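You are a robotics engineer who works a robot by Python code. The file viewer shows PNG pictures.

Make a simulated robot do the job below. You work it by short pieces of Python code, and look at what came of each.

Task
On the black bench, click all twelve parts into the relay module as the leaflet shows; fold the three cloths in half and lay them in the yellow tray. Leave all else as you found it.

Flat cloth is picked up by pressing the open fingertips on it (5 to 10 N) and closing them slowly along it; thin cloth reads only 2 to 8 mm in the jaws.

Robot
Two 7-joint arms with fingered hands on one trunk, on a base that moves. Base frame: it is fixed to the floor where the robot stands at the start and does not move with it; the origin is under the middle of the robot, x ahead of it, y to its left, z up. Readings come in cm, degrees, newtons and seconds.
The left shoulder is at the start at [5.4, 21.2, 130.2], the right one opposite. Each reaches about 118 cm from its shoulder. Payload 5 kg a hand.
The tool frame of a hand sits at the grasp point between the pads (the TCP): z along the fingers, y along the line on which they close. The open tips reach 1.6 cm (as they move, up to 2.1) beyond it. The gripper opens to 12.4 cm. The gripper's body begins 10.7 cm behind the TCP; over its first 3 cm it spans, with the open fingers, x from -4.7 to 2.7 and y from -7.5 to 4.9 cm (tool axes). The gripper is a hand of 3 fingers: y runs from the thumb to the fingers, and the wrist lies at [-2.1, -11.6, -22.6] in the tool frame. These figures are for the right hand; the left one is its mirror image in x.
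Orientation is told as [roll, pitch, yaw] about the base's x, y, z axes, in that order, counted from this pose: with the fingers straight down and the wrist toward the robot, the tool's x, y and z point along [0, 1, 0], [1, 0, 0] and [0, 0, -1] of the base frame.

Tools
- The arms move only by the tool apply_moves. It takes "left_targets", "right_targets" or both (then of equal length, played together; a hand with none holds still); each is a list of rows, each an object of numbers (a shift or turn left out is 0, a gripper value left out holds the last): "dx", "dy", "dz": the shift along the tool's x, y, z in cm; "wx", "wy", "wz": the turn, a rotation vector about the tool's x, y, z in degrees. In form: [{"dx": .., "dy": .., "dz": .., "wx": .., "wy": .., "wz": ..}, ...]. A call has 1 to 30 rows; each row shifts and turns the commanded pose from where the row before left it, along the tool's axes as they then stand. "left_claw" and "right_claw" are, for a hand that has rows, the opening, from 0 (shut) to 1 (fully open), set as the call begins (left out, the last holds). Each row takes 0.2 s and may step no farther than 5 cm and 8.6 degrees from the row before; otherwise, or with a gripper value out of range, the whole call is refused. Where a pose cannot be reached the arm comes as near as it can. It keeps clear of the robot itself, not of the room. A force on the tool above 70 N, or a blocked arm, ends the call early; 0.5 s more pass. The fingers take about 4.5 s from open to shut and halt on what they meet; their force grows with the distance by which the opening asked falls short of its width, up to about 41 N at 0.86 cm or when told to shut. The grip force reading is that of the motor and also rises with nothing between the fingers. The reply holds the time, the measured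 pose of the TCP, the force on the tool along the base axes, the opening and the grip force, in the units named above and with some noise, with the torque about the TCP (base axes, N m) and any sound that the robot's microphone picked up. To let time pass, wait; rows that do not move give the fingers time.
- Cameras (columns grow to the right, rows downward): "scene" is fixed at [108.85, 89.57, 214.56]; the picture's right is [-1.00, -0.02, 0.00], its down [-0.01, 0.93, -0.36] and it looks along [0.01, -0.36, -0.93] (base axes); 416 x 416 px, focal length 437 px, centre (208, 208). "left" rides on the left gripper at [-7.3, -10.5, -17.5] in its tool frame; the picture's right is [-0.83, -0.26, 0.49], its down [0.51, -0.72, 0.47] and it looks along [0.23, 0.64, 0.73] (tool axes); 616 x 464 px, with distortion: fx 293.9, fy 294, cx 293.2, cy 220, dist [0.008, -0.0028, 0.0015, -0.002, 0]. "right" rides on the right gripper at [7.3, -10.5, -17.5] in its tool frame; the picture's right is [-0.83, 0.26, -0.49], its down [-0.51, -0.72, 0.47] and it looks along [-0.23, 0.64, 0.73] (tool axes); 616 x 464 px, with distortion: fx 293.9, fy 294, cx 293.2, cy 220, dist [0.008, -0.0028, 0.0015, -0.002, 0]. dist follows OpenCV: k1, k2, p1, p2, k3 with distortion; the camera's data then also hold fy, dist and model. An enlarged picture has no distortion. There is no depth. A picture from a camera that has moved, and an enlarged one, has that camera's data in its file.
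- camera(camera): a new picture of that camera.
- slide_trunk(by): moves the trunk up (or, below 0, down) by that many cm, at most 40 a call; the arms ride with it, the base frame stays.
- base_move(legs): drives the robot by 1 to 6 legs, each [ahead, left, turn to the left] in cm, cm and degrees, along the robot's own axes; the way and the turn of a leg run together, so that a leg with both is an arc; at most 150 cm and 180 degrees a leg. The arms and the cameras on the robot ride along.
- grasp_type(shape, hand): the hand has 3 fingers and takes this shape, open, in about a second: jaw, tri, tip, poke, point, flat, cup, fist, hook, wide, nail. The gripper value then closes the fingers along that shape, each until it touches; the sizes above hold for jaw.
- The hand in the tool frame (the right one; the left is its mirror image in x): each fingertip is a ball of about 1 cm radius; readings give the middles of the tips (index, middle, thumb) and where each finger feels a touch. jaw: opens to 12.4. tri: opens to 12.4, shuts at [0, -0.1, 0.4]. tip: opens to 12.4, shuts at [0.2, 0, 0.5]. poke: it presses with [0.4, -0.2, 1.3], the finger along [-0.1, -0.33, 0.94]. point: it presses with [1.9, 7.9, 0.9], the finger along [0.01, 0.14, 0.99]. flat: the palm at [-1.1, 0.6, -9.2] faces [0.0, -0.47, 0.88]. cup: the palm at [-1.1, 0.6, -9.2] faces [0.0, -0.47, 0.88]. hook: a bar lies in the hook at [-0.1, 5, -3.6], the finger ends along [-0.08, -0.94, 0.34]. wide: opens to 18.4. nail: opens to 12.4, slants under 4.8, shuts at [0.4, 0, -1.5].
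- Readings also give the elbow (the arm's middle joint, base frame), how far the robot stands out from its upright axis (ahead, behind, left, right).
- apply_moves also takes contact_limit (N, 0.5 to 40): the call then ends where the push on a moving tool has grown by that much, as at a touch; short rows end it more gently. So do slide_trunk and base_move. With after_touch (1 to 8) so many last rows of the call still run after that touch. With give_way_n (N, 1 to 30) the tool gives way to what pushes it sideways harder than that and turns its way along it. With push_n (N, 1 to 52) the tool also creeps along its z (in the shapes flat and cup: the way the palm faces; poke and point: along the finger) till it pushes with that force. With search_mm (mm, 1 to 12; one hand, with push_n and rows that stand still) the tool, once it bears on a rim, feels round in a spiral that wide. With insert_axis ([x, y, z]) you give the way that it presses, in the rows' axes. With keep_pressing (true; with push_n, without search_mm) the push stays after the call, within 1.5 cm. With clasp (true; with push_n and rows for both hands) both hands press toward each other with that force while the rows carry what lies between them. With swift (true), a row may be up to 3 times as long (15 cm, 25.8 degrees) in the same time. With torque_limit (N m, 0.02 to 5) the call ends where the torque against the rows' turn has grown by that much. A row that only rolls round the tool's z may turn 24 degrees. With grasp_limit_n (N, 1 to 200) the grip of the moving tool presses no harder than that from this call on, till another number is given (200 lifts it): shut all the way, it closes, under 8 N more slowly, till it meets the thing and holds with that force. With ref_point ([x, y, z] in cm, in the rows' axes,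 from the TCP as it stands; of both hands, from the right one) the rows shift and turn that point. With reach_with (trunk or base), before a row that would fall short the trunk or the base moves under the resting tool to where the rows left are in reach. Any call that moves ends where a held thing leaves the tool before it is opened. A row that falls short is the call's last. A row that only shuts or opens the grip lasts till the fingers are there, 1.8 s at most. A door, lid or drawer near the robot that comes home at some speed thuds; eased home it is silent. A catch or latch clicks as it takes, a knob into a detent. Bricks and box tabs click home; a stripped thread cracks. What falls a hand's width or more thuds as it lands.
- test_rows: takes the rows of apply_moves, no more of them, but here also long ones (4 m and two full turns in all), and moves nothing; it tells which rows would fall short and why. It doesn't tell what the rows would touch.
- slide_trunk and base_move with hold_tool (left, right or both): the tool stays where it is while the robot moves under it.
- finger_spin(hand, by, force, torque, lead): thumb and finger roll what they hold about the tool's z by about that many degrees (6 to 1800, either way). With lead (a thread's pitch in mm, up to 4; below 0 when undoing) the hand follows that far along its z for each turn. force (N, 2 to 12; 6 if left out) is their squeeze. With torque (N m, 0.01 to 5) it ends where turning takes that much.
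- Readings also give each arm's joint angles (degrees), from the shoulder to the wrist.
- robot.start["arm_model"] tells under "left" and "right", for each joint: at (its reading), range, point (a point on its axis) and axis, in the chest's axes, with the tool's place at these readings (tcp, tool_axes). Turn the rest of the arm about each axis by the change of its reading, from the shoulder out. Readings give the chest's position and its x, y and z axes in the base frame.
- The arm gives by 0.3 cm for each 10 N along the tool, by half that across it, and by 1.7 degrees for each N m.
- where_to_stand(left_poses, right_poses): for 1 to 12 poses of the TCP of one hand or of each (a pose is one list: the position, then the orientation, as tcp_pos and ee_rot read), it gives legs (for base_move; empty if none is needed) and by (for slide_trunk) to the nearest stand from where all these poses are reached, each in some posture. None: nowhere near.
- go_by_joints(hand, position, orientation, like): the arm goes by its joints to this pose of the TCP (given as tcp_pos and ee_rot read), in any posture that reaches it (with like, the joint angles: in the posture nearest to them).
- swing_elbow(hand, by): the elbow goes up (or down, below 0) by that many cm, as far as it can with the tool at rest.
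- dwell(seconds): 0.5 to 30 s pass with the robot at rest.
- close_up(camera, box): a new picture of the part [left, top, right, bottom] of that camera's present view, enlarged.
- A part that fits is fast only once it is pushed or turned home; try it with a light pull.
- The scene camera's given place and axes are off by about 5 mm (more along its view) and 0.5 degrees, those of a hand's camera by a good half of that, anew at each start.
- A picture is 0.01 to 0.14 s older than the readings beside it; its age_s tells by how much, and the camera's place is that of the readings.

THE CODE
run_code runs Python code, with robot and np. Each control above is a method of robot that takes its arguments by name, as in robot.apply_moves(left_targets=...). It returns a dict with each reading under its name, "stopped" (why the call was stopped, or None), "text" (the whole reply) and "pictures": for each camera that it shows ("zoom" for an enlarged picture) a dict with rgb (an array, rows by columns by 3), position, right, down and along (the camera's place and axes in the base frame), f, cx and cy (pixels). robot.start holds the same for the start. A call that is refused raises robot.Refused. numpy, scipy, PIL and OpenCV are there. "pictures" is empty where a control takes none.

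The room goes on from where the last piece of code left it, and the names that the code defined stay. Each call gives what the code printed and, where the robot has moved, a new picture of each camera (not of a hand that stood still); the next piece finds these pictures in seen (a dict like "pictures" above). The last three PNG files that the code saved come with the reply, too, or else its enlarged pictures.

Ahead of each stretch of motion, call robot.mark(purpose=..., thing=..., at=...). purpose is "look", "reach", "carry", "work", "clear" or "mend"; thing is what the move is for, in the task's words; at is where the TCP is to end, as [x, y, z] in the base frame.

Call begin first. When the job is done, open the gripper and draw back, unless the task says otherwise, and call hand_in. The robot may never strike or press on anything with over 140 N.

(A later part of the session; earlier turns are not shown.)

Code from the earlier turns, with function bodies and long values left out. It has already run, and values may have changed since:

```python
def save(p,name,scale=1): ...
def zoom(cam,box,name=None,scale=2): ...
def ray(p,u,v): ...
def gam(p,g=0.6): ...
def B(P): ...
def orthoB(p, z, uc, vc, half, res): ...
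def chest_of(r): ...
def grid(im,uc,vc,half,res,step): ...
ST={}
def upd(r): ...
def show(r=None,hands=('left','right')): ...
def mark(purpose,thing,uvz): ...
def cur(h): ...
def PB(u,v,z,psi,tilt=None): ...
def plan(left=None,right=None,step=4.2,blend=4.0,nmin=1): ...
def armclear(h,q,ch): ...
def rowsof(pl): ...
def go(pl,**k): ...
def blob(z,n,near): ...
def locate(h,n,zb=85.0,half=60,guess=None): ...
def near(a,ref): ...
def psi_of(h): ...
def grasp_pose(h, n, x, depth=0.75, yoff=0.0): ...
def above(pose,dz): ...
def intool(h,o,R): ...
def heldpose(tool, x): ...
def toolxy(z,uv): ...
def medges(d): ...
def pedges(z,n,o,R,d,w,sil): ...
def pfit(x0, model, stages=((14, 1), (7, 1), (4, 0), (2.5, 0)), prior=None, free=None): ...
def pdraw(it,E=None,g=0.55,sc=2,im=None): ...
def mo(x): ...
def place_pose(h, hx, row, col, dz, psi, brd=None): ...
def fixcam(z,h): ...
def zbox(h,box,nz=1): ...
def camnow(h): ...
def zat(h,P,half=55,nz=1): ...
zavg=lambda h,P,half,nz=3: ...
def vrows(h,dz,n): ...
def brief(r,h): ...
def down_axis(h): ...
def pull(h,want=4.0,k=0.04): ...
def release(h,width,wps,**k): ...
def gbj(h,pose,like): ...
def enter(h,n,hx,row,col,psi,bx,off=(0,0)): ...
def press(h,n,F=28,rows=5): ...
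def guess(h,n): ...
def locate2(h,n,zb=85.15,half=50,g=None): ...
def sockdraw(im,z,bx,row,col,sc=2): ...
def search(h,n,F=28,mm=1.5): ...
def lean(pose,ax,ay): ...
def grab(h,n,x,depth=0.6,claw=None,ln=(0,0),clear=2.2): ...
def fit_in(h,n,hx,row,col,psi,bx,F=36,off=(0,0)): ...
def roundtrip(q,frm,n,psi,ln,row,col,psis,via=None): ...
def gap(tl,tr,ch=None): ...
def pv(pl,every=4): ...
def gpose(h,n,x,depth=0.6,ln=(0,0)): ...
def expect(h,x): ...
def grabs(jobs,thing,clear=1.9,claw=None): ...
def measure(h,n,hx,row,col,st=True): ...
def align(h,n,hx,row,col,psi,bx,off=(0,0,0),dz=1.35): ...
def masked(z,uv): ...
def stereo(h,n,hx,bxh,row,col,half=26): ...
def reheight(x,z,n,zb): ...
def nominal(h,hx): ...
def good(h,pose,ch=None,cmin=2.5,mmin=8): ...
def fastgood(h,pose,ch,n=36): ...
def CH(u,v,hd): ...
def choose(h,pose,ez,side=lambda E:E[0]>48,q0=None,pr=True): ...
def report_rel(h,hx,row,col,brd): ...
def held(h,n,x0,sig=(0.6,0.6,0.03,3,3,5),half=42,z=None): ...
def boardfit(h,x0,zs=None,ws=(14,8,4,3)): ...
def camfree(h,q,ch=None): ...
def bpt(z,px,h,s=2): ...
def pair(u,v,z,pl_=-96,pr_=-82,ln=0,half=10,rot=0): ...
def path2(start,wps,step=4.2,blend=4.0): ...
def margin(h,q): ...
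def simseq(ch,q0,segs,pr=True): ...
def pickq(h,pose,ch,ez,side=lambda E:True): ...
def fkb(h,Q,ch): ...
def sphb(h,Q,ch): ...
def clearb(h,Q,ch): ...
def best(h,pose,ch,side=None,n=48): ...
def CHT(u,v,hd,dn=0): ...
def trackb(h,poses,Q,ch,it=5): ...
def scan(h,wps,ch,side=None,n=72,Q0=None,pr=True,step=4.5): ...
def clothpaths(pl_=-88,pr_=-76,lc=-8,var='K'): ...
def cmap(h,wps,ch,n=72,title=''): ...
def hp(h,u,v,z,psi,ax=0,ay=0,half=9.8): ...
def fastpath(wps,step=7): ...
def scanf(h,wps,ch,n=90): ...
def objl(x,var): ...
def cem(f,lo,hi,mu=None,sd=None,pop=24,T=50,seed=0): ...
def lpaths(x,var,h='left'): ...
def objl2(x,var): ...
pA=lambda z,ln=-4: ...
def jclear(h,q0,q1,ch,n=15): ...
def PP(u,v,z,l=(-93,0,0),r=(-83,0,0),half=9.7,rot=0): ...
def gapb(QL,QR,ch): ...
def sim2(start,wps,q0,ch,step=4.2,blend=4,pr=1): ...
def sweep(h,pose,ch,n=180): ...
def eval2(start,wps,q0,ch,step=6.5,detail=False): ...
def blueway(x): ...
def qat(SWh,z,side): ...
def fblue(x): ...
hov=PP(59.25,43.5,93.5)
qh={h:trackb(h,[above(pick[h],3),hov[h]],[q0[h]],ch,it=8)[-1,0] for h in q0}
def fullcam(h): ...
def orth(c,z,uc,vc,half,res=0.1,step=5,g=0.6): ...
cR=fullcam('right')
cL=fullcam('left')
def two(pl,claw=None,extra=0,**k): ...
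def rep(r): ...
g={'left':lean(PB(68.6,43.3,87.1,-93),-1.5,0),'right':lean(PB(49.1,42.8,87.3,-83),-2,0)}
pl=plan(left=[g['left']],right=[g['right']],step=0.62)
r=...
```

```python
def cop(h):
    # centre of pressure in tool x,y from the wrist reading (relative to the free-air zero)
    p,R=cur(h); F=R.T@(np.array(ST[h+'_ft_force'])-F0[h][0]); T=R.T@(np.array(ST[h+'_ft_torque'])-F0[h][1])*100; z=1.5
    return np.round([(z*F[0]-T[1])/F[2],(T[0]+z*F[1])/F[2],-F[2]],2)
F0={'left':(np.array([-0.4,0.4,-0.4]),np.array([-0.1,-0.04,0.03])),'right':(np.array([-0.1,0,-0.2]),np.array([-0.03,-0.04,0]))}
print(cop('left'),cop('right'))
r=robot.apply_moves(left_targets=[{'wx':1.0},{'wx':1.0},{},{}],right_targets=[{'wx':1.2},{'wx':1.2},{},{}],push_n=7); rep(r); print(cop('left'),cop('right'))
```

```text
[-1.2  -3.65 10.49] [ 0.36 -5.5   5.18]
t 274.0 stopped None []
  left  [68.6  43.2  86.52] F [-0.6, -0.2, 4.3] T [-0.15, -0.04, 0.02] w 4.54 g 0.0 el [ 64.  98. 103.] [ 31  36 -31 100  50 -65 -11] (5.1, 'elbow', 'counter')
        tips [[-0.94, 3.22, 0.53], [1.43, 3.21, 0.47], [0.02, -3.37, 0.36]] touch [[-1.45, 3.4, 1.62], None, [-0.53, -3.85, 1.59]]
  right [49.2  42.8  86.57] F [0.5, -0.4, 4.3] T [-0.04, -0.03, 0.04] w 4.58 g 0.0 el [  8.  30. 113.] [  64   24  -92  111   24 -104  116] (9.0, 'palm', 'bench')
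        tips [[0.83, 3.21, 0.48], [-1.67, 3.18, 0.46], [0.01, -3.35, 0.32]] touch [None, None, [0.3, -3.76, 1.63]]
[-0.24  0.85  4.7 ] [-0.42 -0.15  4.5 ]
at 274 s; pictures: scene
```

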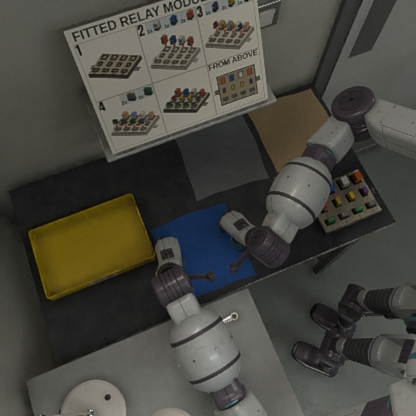

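```python
r=robot.apply_moves(left_targets=[{}]*3,right_targets=[{}]*3,push_n=8.5); rep(r); print(cop('left'),cop('right'))
r=robot.apply_moves(left_targets=[{}]*9,right_targets=[{}]*9,push_n=8,left_claw=0,right_claw=0); rep(r)
zl=zat('left',cur('left')[0],70,1); zr=zat('right',cur('right')[0],70,1); save(np.hstack([gam(zl,0.5),gam(zr,0.5)]),'a.png')
```

```text
t 275.1 stopped None []
  left  [68.59 43.19 86.51] F [-0.1, 1.1, 9.3] T [-0.14, 0.0, 0.04] w 4.54 g 0.0 el [ 64.  98. 103.] [ 31  36 -31 100  50 -65 -11] (5.1, 'elbow', 'counter')
        tips [[-0.94, 3.22, 0.53], [1.43, 3.21, 0.47], [0.02, -3.37, 0.36]] touch [[-1.35, 3.36, 1.66], None, [-0.55, -3.9, 1.66]]
  right [49.17 42.84 86.57] F [1.6, -0.8, 9.8] T [0.11, 0.03, 0.1] w 4.51 g 0.0 el [  8.  30. 113.] [  64   24  -92  111   24 -104  116] (9.0, 'palm', 'bench')
        tips [[0.9, 3.22, 0.58], [-1.67, 3.18, 0.46], [0.0, -3.34, 0.36]] touch [None, None, [0.5, -3.66, 1.58]]
[-0.61  0.34  9.7 ] [-0.06 -1.8  10.  ]
t 281.5 stopped None []
  left  [68.35 43.25 86.39] F [-6.8, 1.1, 10.6] T [-0.21, 0.09, -0.05] w 0.26 g 41.2 el [ 64.  98. 103.] [ 31  36 -31 100  50 -65 -11] (5.1, 'elbow', 'counter')
        tips [[-1.02, 1.28, 0.47], [1.3, -0.62, -0.09], [-0.4, 0.44, -0.29]] touch None
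  right [49.15 42.84 86.43] F [-0.6, -0.6, 7.0] T [-0.07, -0.14, 0.01] w 0.05 g 41.5 el [  8.  30. 113.] [  64   24  -91  111   23 -105  116] (8.9, 'palm', 'bench')
        tips [[0.99, 2.39, 0.38], [-1.39, -0.93, -0.07], [0.3, 0.69, -0.2]] touch None
at 282 s; pictures: scene, right, left, a.png
```

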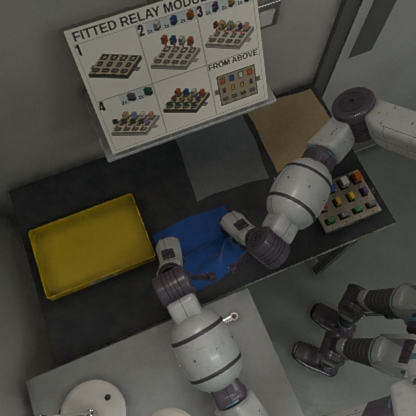

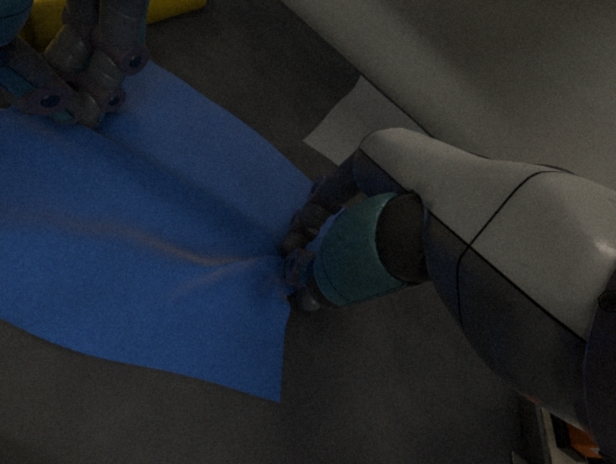

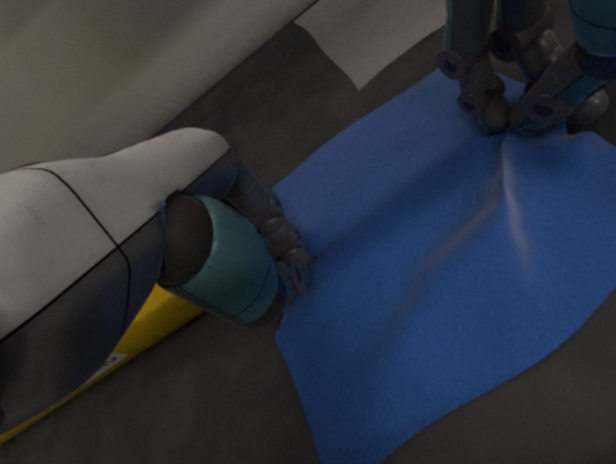

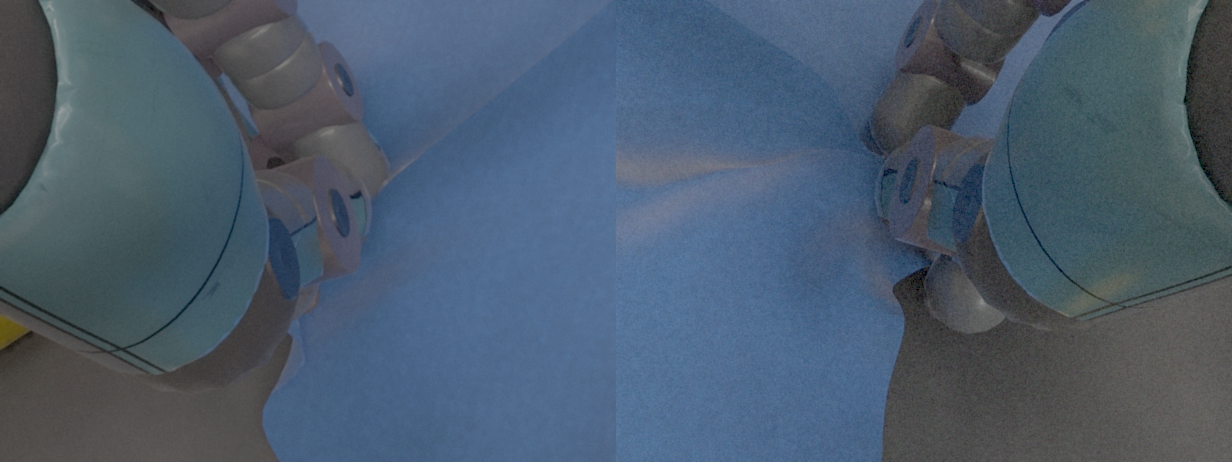

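```python
cR=fullcam('right'); cL=fullcam('left')
save(np.hstack([orth(cL,85.15,59,43,17,0.06),orth(cR,85.3,59,43,17,0.06)]),'a.png')
zr=zat('right',cur('left')[0],45,2); zl=zat('left',cur('right')[0],45,2); save(np.hstack([gam(zr,0.45),gam(zl,0.45)]),'b.png')
zs=zoom('scene',[140,190,270,320]); save(gam(zs),'c.png',2)
```

```text
at 282 s; pictures: a.png, b.png, c.png
```

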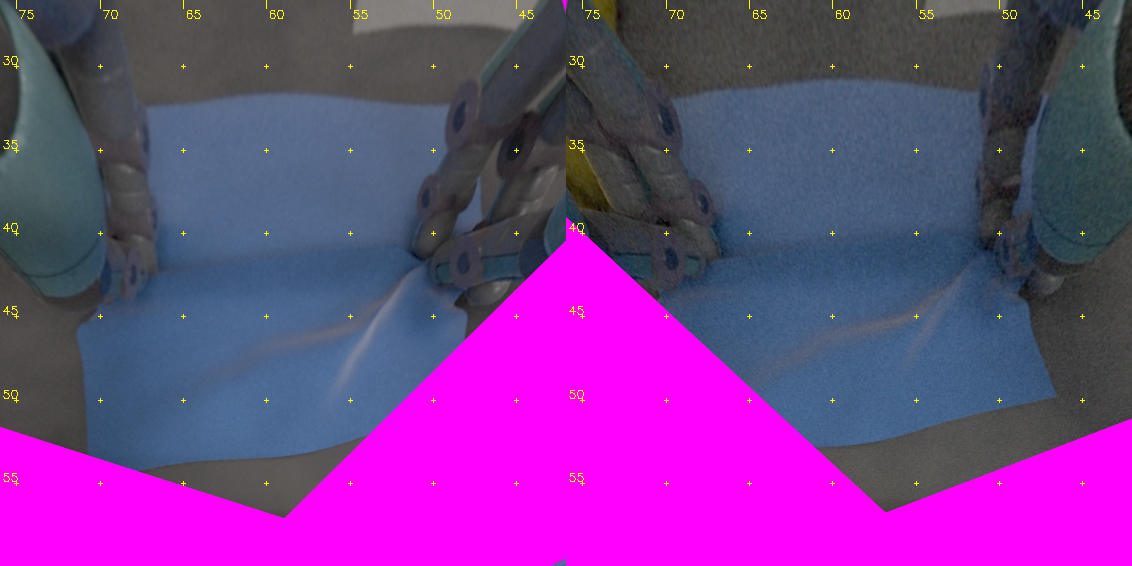

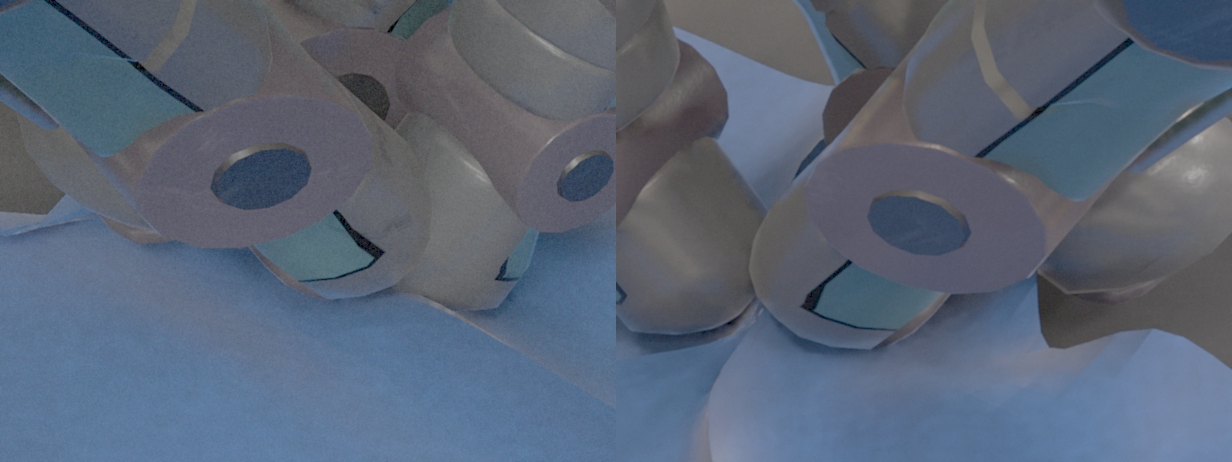

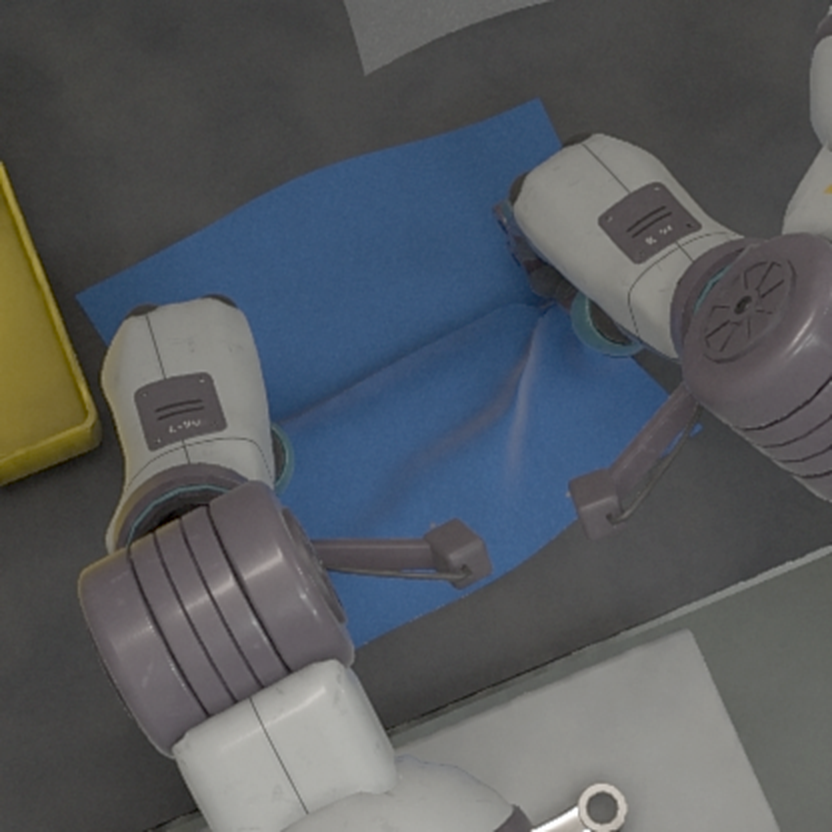

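```python
pl=plan(left=[above(cur('left'),3.5)],right=[above(cur('right'),3.5)],step=1.0)
mark('work','blue cloth',B(pl['left'][-1][0]))
r=two(pl)
zr=zat('right',cur('left')[0]-[0,0,1.5],70,2); zl=zat('left',cur('right')[0]-[0,0,1.5],70,2); save(np.hstack([gam(zr,0.45),gam(zl,0.45)]),'b.png')
```

```text
t 283.0 stopped stopped in row 5 (left hand): the held thing left the tool; the commanded pose is now the measured one []
  left  [68.61 43.18 88.64] F [-0.5, 0.3, -0.7] T [-0.1, -0.08, 0.05] w 0.0 g 0.2 el [ 64.  98. 103.] [ 32  37 -30 102  50 -67 -10] (5.7, 'elbow', 'counter')
        tips [[-0.78, 1.19, 0.51], [1.51, 0.17, 0.34], [-0.24, -0.55, 0.29]] touch None
  right [49.19 42.73 88.9 ] F [0.1, -0.2, -0.5] T [0.01, -0.04, 0.0] w 0.0 g 40.9 el [  8.  30. 114.] [  65   24  -90  113   25 -107  115] (11.4, 'palm', 'bench')
        tips [[0.9, 2.13, 0.45], [-1.44, -0.8, -0.1], [0.17, 1.25, -0.35]] touch None
at 283 s; pictures: scene, right, left, b.png
```

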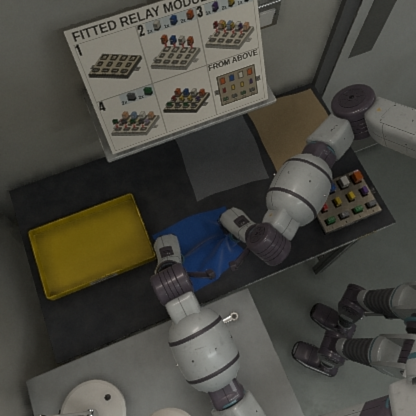

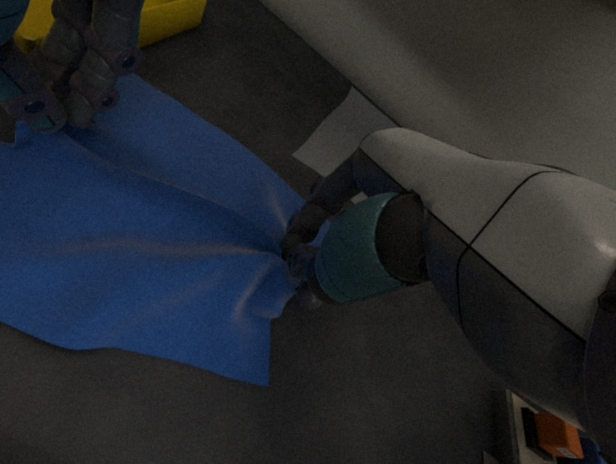

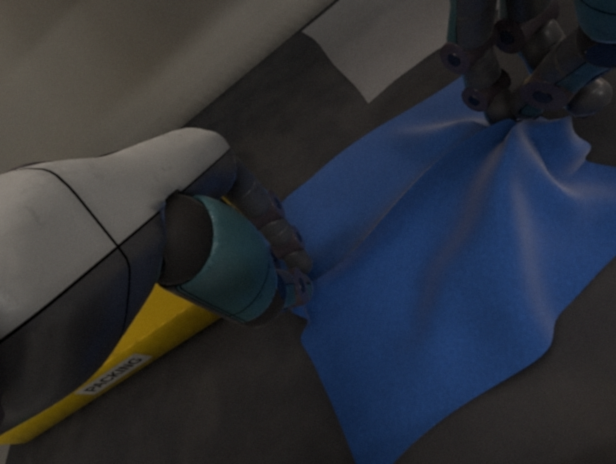

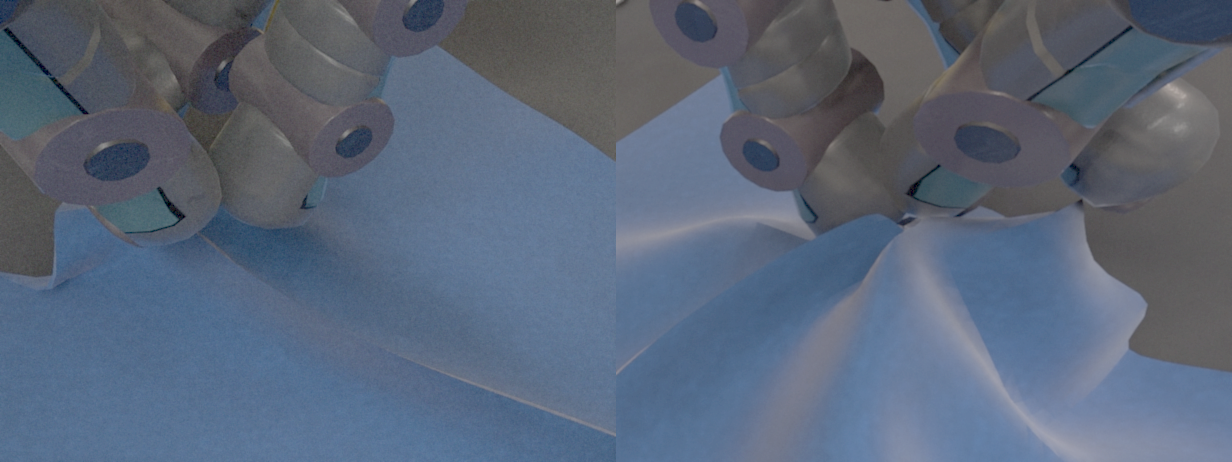

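```python
cR=fullcam('right'); cL=fullcam('left')
save(np.hstack([orth(cL,85.15,62,43,15,0.05),orth(cR,85.3,62,43,15,0.05)]),'a.png')
zs=zoom('scene',[140,190,270,320]); save(gam(zs),'c.png',2)
```

```text
at 283 s; pictures: a.png, c.png
```

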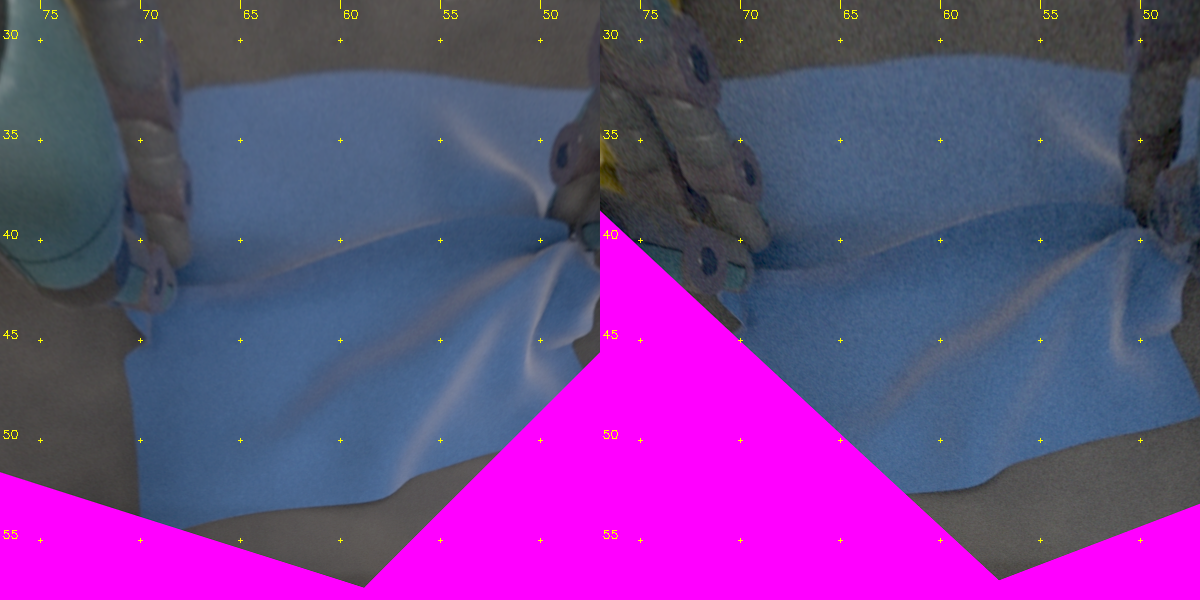

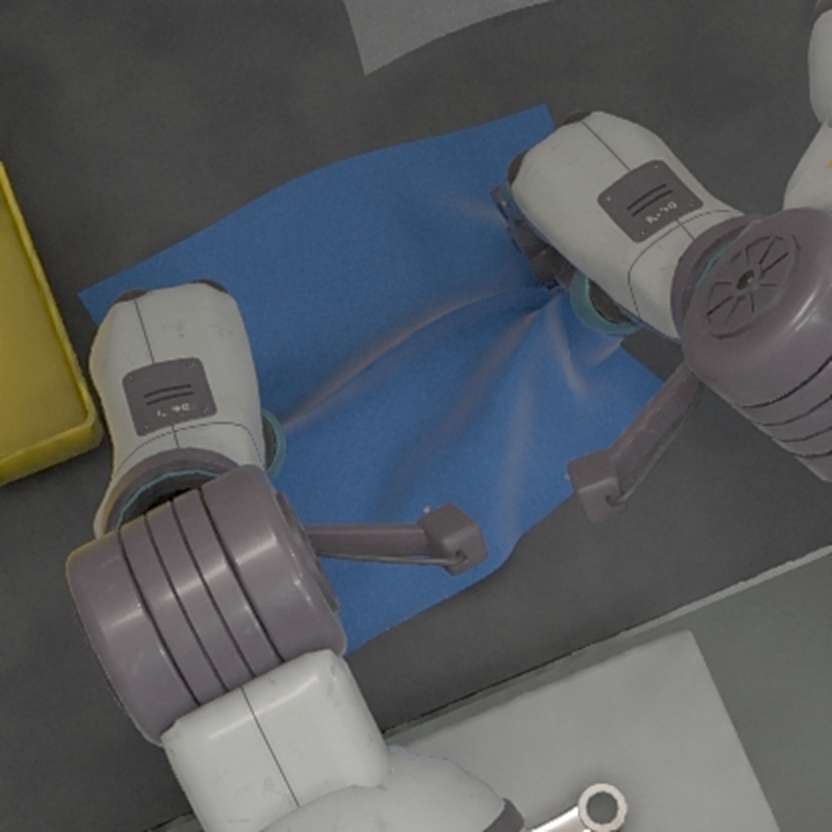

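```python
gl=lean(PB(67.4,43.6,87.0,-93),0.5,0)
mark('mend','blue cloth',B(gl[0])-[0,0,0.5])
a=plan(left=[above(gl,1.7)],step=0.3)['left']; a+=[above(gl,1.7*(1-k/5)) for k in range(1,6)]; print(len(a))
r=robot.apply_moves(**rowsof({'left':a}),left_claw=7/12.4); rep(r)
r=robot.apply_moves(left_targets=[{}]*4,push_n=8); rep(r); print(cop('left'))
```

```text
12
t 287.2 stopped None []
  left  [67.44 43.64 86.98] F [-0.6, 0.4, -0.6] T [-0.1, -0.1, 0.06] w 6.74 g 0.2 el [ 64.  98. 103.] [ 31  37 -31 102  49 -66  -9] (5.1, 'elbow', 'counter')
        tips [[-0.88, 4.45, 0.53], [1.69, 4.54, 0.51], [0.07, -4.63, 0.36]] touch None
  right [49.18 42.74 88.89] F [0.0, -0.1, -0.5] T [-0.02, -0.05, 0.0] w 0.0 g 41.2 el [  8.  30. 114.] [  65   24  -90  113   25 -107  115] (11.4, 'palm', 'bench')
        tips [[0.9, 2.13, 0.45], [-1.44, -0.8, -0.1], [0.17, 1.25, -0.35]] touch None
t 288.6 stopped None []
  left  [67.43 43.59 86.45] F [0.1, 1.2, 11.2] T [-0.15, -0.11, 0.06] w 6.91 g 0.1 el [ 64.  98. 103.] [ 30  36 -31 102  49 -65 -10] (4.9, 'elbow', 'counter')
        tips [[-0.81, 4.42, 0.48], [1.57, 4.4, 0.37], [0.1, -4.6, 0.46]] touch [[-1.4, 4.67, 1.56], None, [-0.4, -5.21, 1.58]]
  right [49.1  42.81 88.83] F [0.1, -0.1, -0.3] T [0.0, -0.02, 0.0] w 0.0 g 40.7 el [  8.  30. 114.] [  65   24  -90  113   25 -107  115] (11.3, 'palm', 'bench')
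        tips [[0.9, 2.13, 0.45], [-1.44, -0.8, -0.1], [0.17, 1.25, -0.35]] touch None
[ 0.32  0.69 11.6 ]
at 289 s; pictures: scene, left
```

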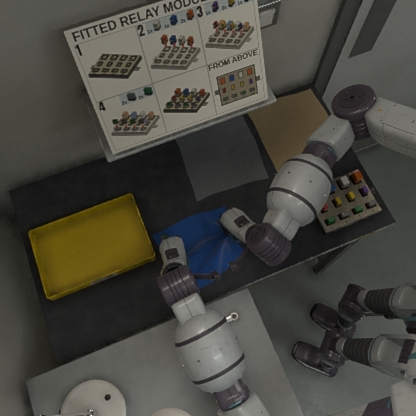

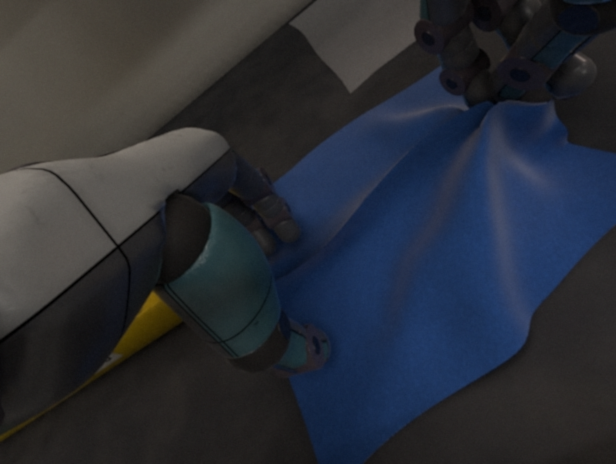

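```python
r=robot.apply_moves(left_targets=[{}]*6,push_n=8,left_claw=1.8/12.4); rep(r); print(cop('left'))
zr=zat('right',cur('left')[0]-[0,0,0.5],55,2); zl=zat('left',cur('left')[0],70,2); save(np.hstack([gam(zr,0.45),gam(zl,0.45)]),'b.png')
cR=fullcam('right'); cL=fullcam('left')
save(np.hstack([orth(cL,85.15,62,43,15,0.05),orth(cR,85.3,62,43,15,0.05)]),'a.png')
```

```text
t 291.9 stopped None []
  left  [67.34 43.51 86.41] F [-0.6, -1.0, 8.7] T [-0.2, -0.04, 0.05] w 0.86 g 1.0 el [ 63.  98. 102.] [ 30  36 -31 102  48 -65  -9] (4.9, 'elbow', 'counter')
        tips [[-0.82, 1.4, 0.39], [1.46, 0.7, 0.4], [-0.1, -1.27, 0.2]] touch [None, None, [-0.51, -1.56, 1.56]]
  right [49.12 42.78 88.91] F [0.1, -0.1, 0.0] T [0.02, 0.01, 0.0] w 0.0 g 40.8 el [  8.  30. 114.] [  65   24  -90  113   25 -107  115] (11.5, 'palm', 'bench')
        tips [[0.9, 2.13, 0.45], [-1.44, -0.8, -0.1], [0.04, 1.36, -0.44]] touch None
[-0.27  0.83  9.1 ]
at 292 s; pictures: scene, left, b.png, a.png
```

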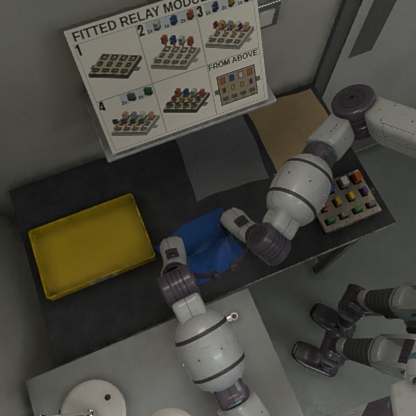

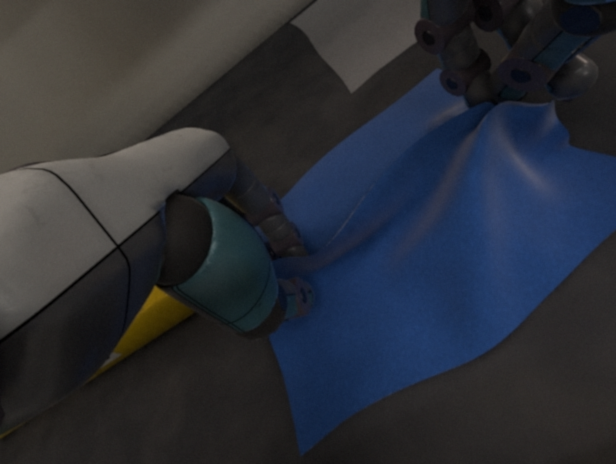

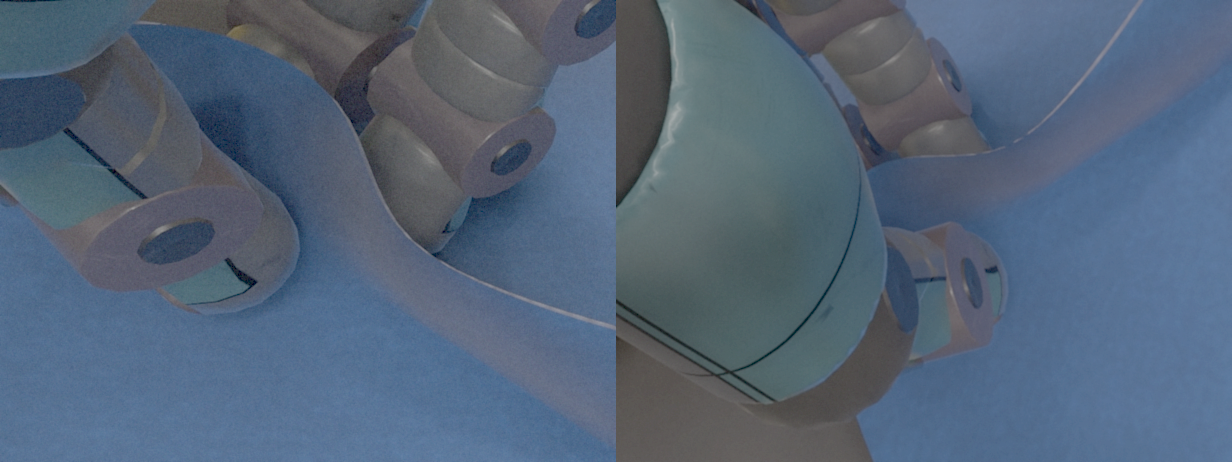

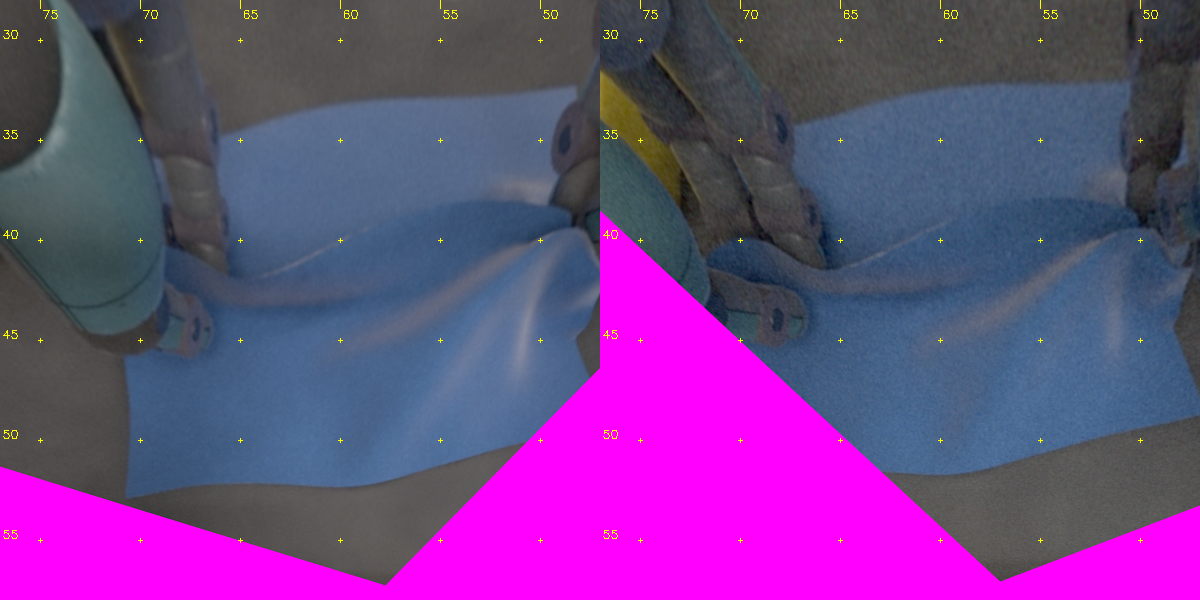

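```python
r=robot.apply_moves(left_targets=[{}]*2,left_claw=0,grasp_limit_n=18); rep(r)
zr=zat('right',cur('left')[0]-[0,0,0.5],55,2); zl=zat('left',cur('left')[0],70,2); save(np.hstack([gam(zr,0.45),gam(zl,0.45)]),'a.png')
```

```text
t 293.1 stopped None []
  left  [67.36 43.46 86.38] F [0.4, -2.7, 7.3] T [-0.25, -0.08, 0.08] w 0.61 g 17.9 el [ 63.  98. 102.] [ 30  36 -31 102  48 -65  -9] (4.8, 'elbow', 'counter')
        tips [[-0.92, 1.16, 0.39], [1.58, 0.56, 0.35], [-0.07, -0.65, 0.08]] touch None
  right [49.12 42.75 88.91] F [0.2, -0.2, -0.1] T [0.03, 0.01, 0.01] w 0.0 g 40.7 el [  8.  30. 114.] [  65   24  -90  113   25 -107  115] (11.5, 'palm', 'bench')
        tips [[0.9, 2.13, 0.45], [-1.44, -0.8, -0.1], [0.04, 1.36, -0.44]] touch None
at 293 s; pictures: scene, left, a.png
```

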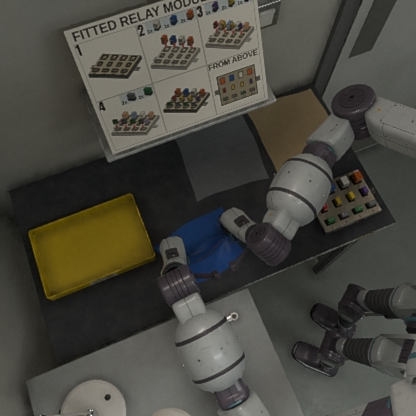

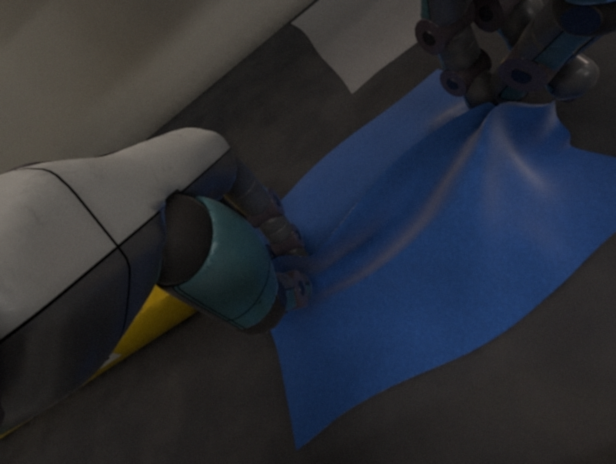

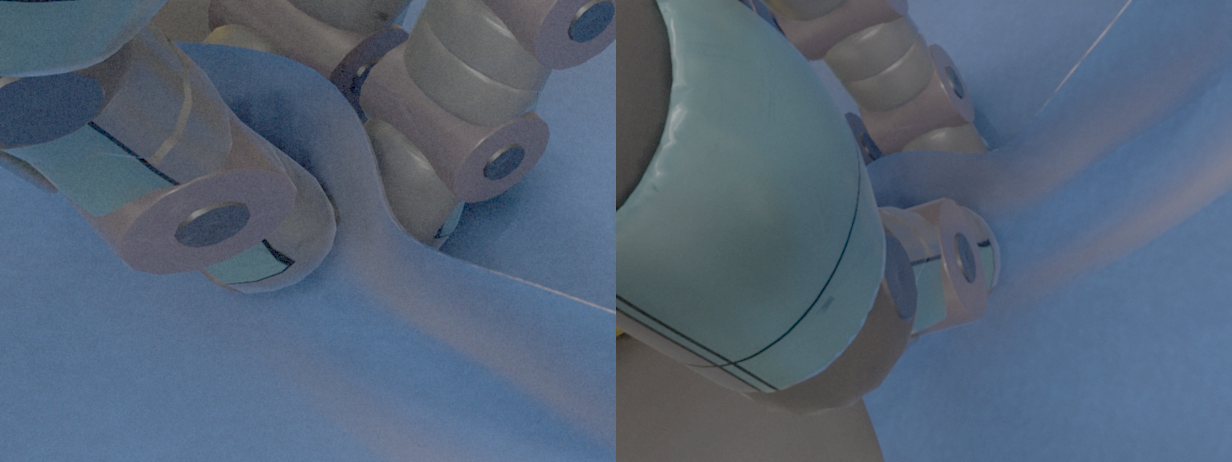

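```python
zl=zat('left',cur('right')[0]+[0,0,0.5],60,3); zr=zat('right',cur('right')[0],70,3); save(np.hstack([gam(zl,0.45),gam(zr,0.45)]),'a.png',1.3)
zs=zoom('scene',[200,205,270,275]); save(gam(zs),'c.png',2)
```

```text
at 293 s; pictures: a.png, c.png
```

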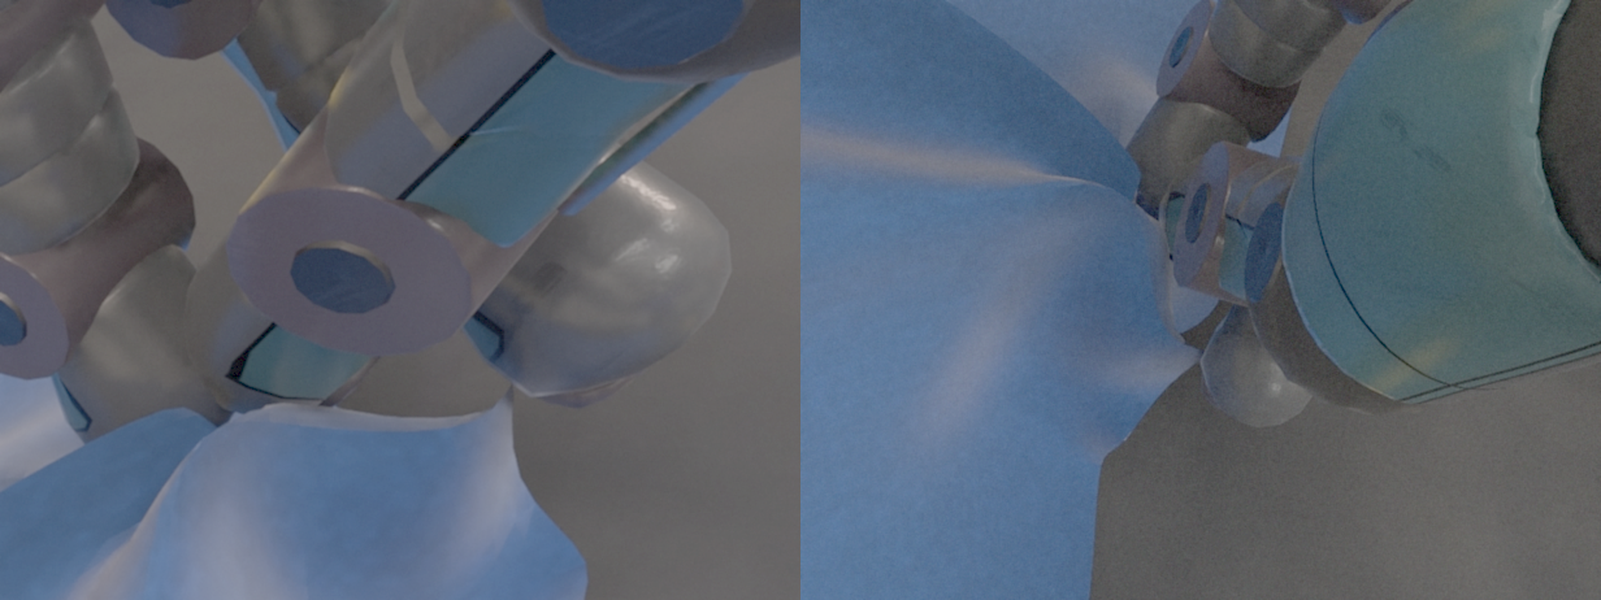

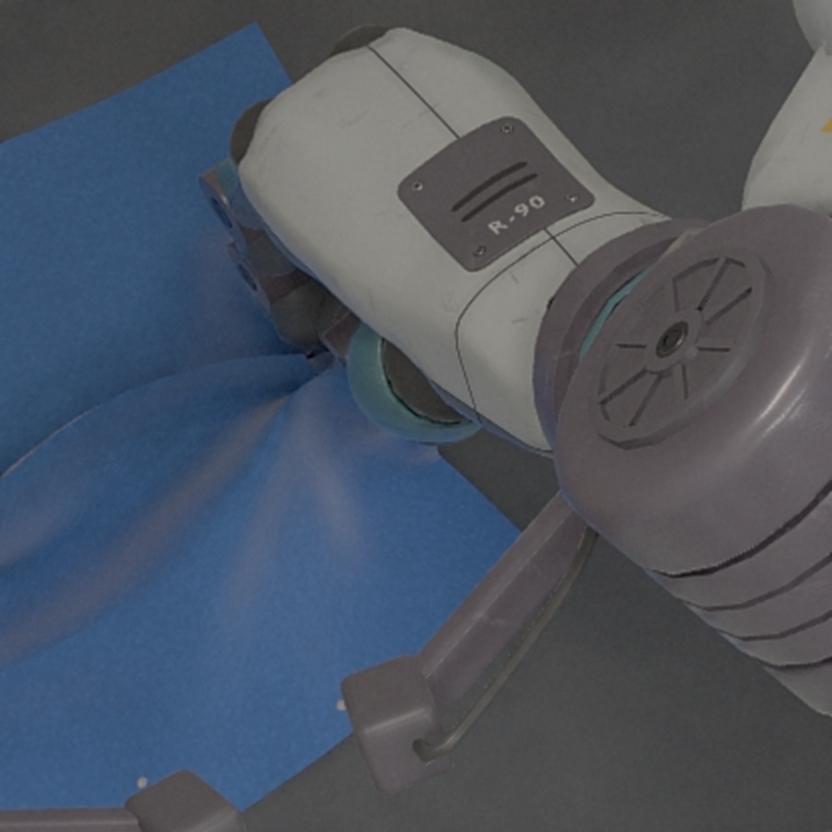

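```python
def PQ(u,v,z,l,r,half=9.3,dv=1.2,dz=2.0):
    return {'left':lean(PB(u+half,v,z,l[0]),l[1],l[2]),'right':lean(PB(u-half,v+dv,z+dz,r[0]),r[1],r[2])}
now=lambda:{h:cur(h) for h in ('left','right')}
qn=lambda:{h:np.array(ST[h+'_joint angles']) for h in ('left','right')}
ch=chest_of(ST)
w0=PQ(58.3,42.5,90,(-93,0.5,0),(-83,0,0),dv=0.5); w1=PQ(61,36,98.3,(-93,6,-3),(-77,2,0))
w2=[PQ(76,32,99,(-90,-25,0),(-77,-26,4)),PQ(90,25,98.5,(-86,-28,4),(-80,-26,8))]
q1=sim2(now(),[w0,w1],qn(),ch,step=2.5,blend=3); q2=sim2(w1,w2,q1,ch)
pl=path2(now(),[w0,w1],2.5,3); print(robot.test_rows(**rowsof(pl))['text'].split('\n')[0])
```

```text
left  clear 5.4 ('elbow', 'counter') @0/8 marg 34 j6 @7 q4 93..102 end [ 48  30 -33  93  54 -81  -7] [ 67  86 108]
  right clear 7.3 ('fore', 'shelf') @7/8 marg 6 j6 @2 q4 113..115 end [  74   27  -82  113   35 -105  103] [  8  27 120]
  gap (np.float64(1.7), 'cam', 'cam', 0)
  left  clear 5.3 ('elbow', 'lampH') @9/10 marg 36 j6 @0 q4 44..92 end [ 59  22 -17  44  76 -45 -59] [ 68  77 113]
  right clear 5.1 ('fore', 'shelf') @3/10 marg 10 j6 @0 q4 63..112 end [ 79  -2 -91  63  10 -85 106] [ 30  38 123]
  gap (np.float64(4.0), 'cam', 'cam', 9)
every row is in reach
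at 293 s; pictures: scene
```

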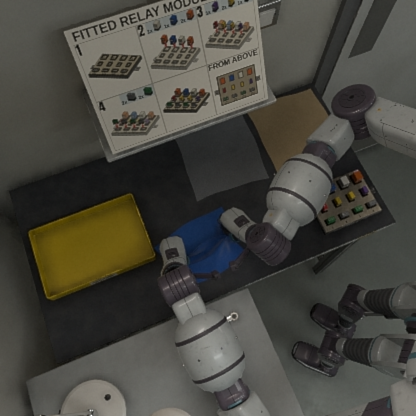

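```python
mark('work','blue cloth',B(w1['left'][0]))
r=two(pl)
zs=zoom('scene',[130,170,270,310]); save(gam(zs),'c.png',2)
cR=fullcam('right'); cL=fullcam('left'); save(np.hstack([gam(cL),gam(cR)]),'a.png',1.2)
```

```text
t 295.5 stopped None []
  left  [70.22 36.02 97.89] F [-0.5, 0.6, -0.5] T [-0.14, -0.07, 0.05] w 0.45 g 18.2 el [ 67.  86. 108.] [ 48  30 -33  92  54 -82  -8] (6.4, 'fore', 'lampH')
        tips [[-0.92, 1.16, 0.39], [1.47, 0.48, 0.38], [-0.26, -0.68, 0.09]] touch None
  right [ 51.78  37.23 100.34] F [0.0, 0.0, -0.2] T [-0.02, -0.03, 0.0] w 0.0 g 40.9 el [  8.  27. 120.] [  74   27  -82  114   35 -105  103] (7.3, 'fore', 'shelf')
        tips [[0.9, 2.13, 0.45], [-1.44, -0.8, -0.1], [0.04, 1.36, -0.44]] touch None
at 296 s; pictures: scene, right, left, c.png, a.png
```

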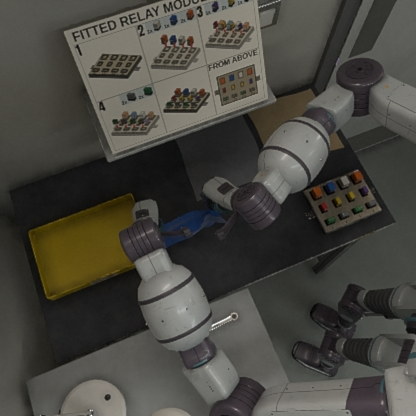

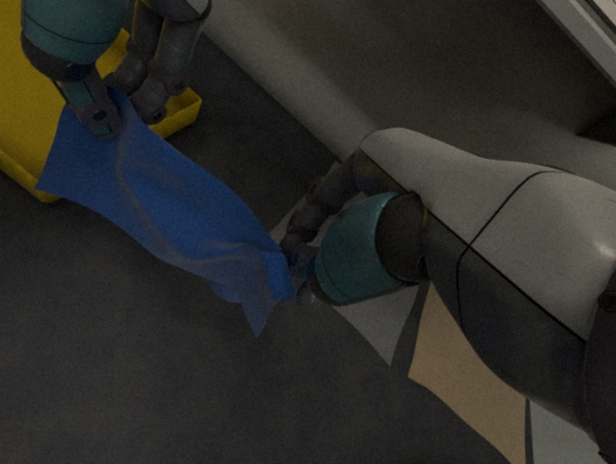

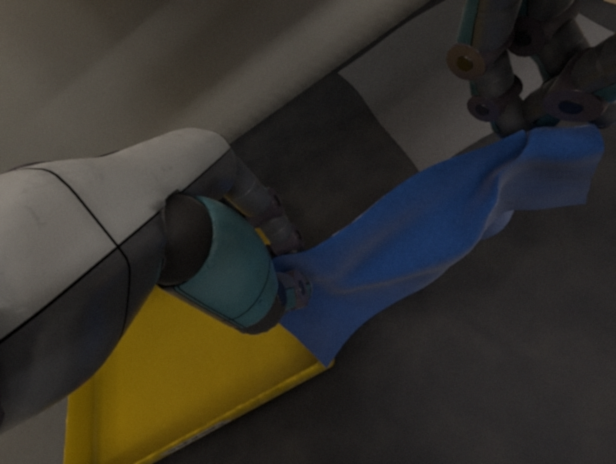

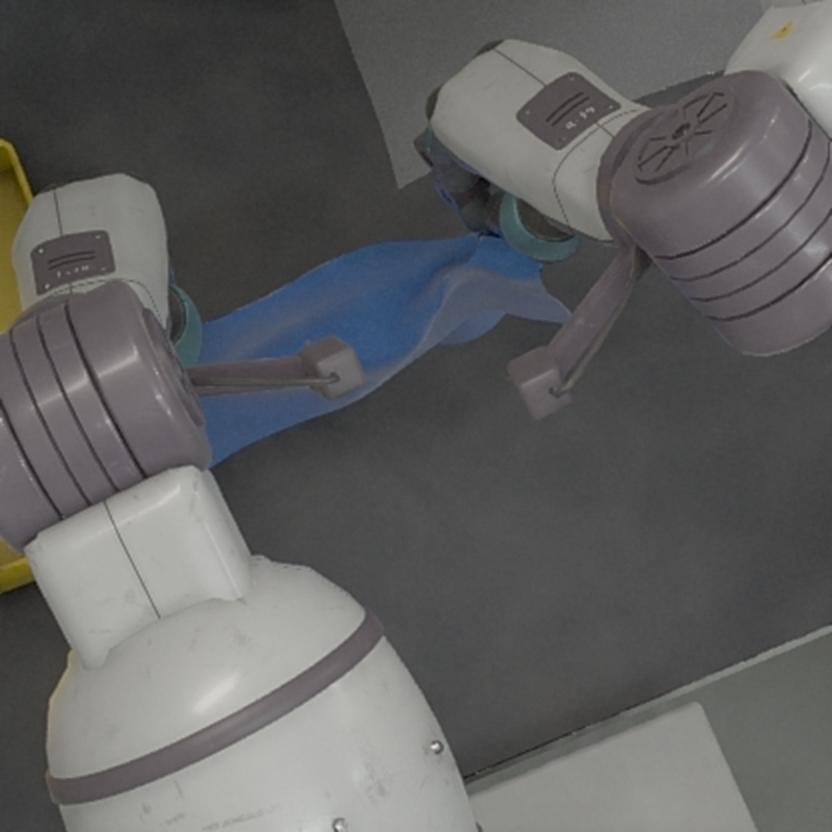

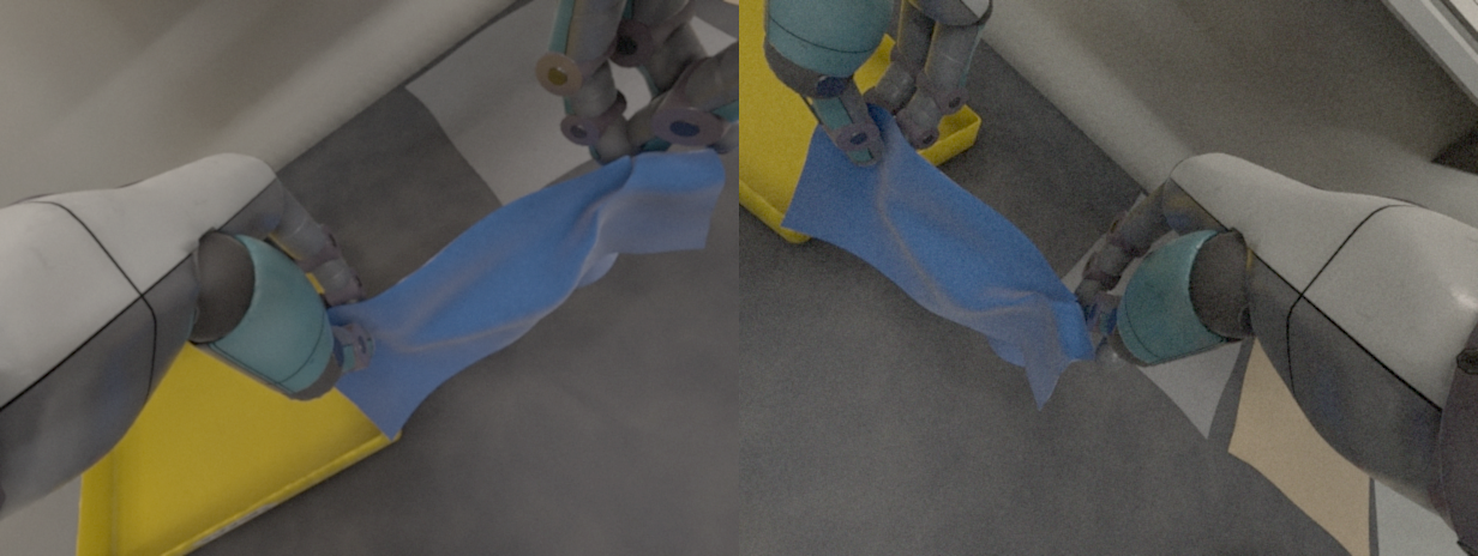

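```python
def tri2(a,b,cA=None,cB=None):
    o1,d1=ray(cA or cL,*a); o2,d2=ray(cB or cR,*b); A=np.c_[d1,-d2]; t=np.linalg.lstsq(A,o2-o1,rcond=None)[0]; P1=o1+t[0]*d1; P2=o2+t[1]*d2
    return np.round(B((P1+P2)/2),1),round(np.linalg.norm(P1-P2),2)
print('front-left',tri2((329,367),(37,188)),'front-right',tri2((587,204),(256,337)))
z1=zoom('left',[270,100,616,380]); z2=zoom('right',[20,80,340,350]); save(gam(z1,0.5),'a.png',1.5); save(gam(z2,0.5),'b.png',1.5)
```

```text
front-left (array([71.7, 41.1, 91.9]), np.float64(0.54)) front-right (array([50.4, 39.9, 93.2]), np.float64(0.5))
at 297 s; pictures: a.png, b.png
```

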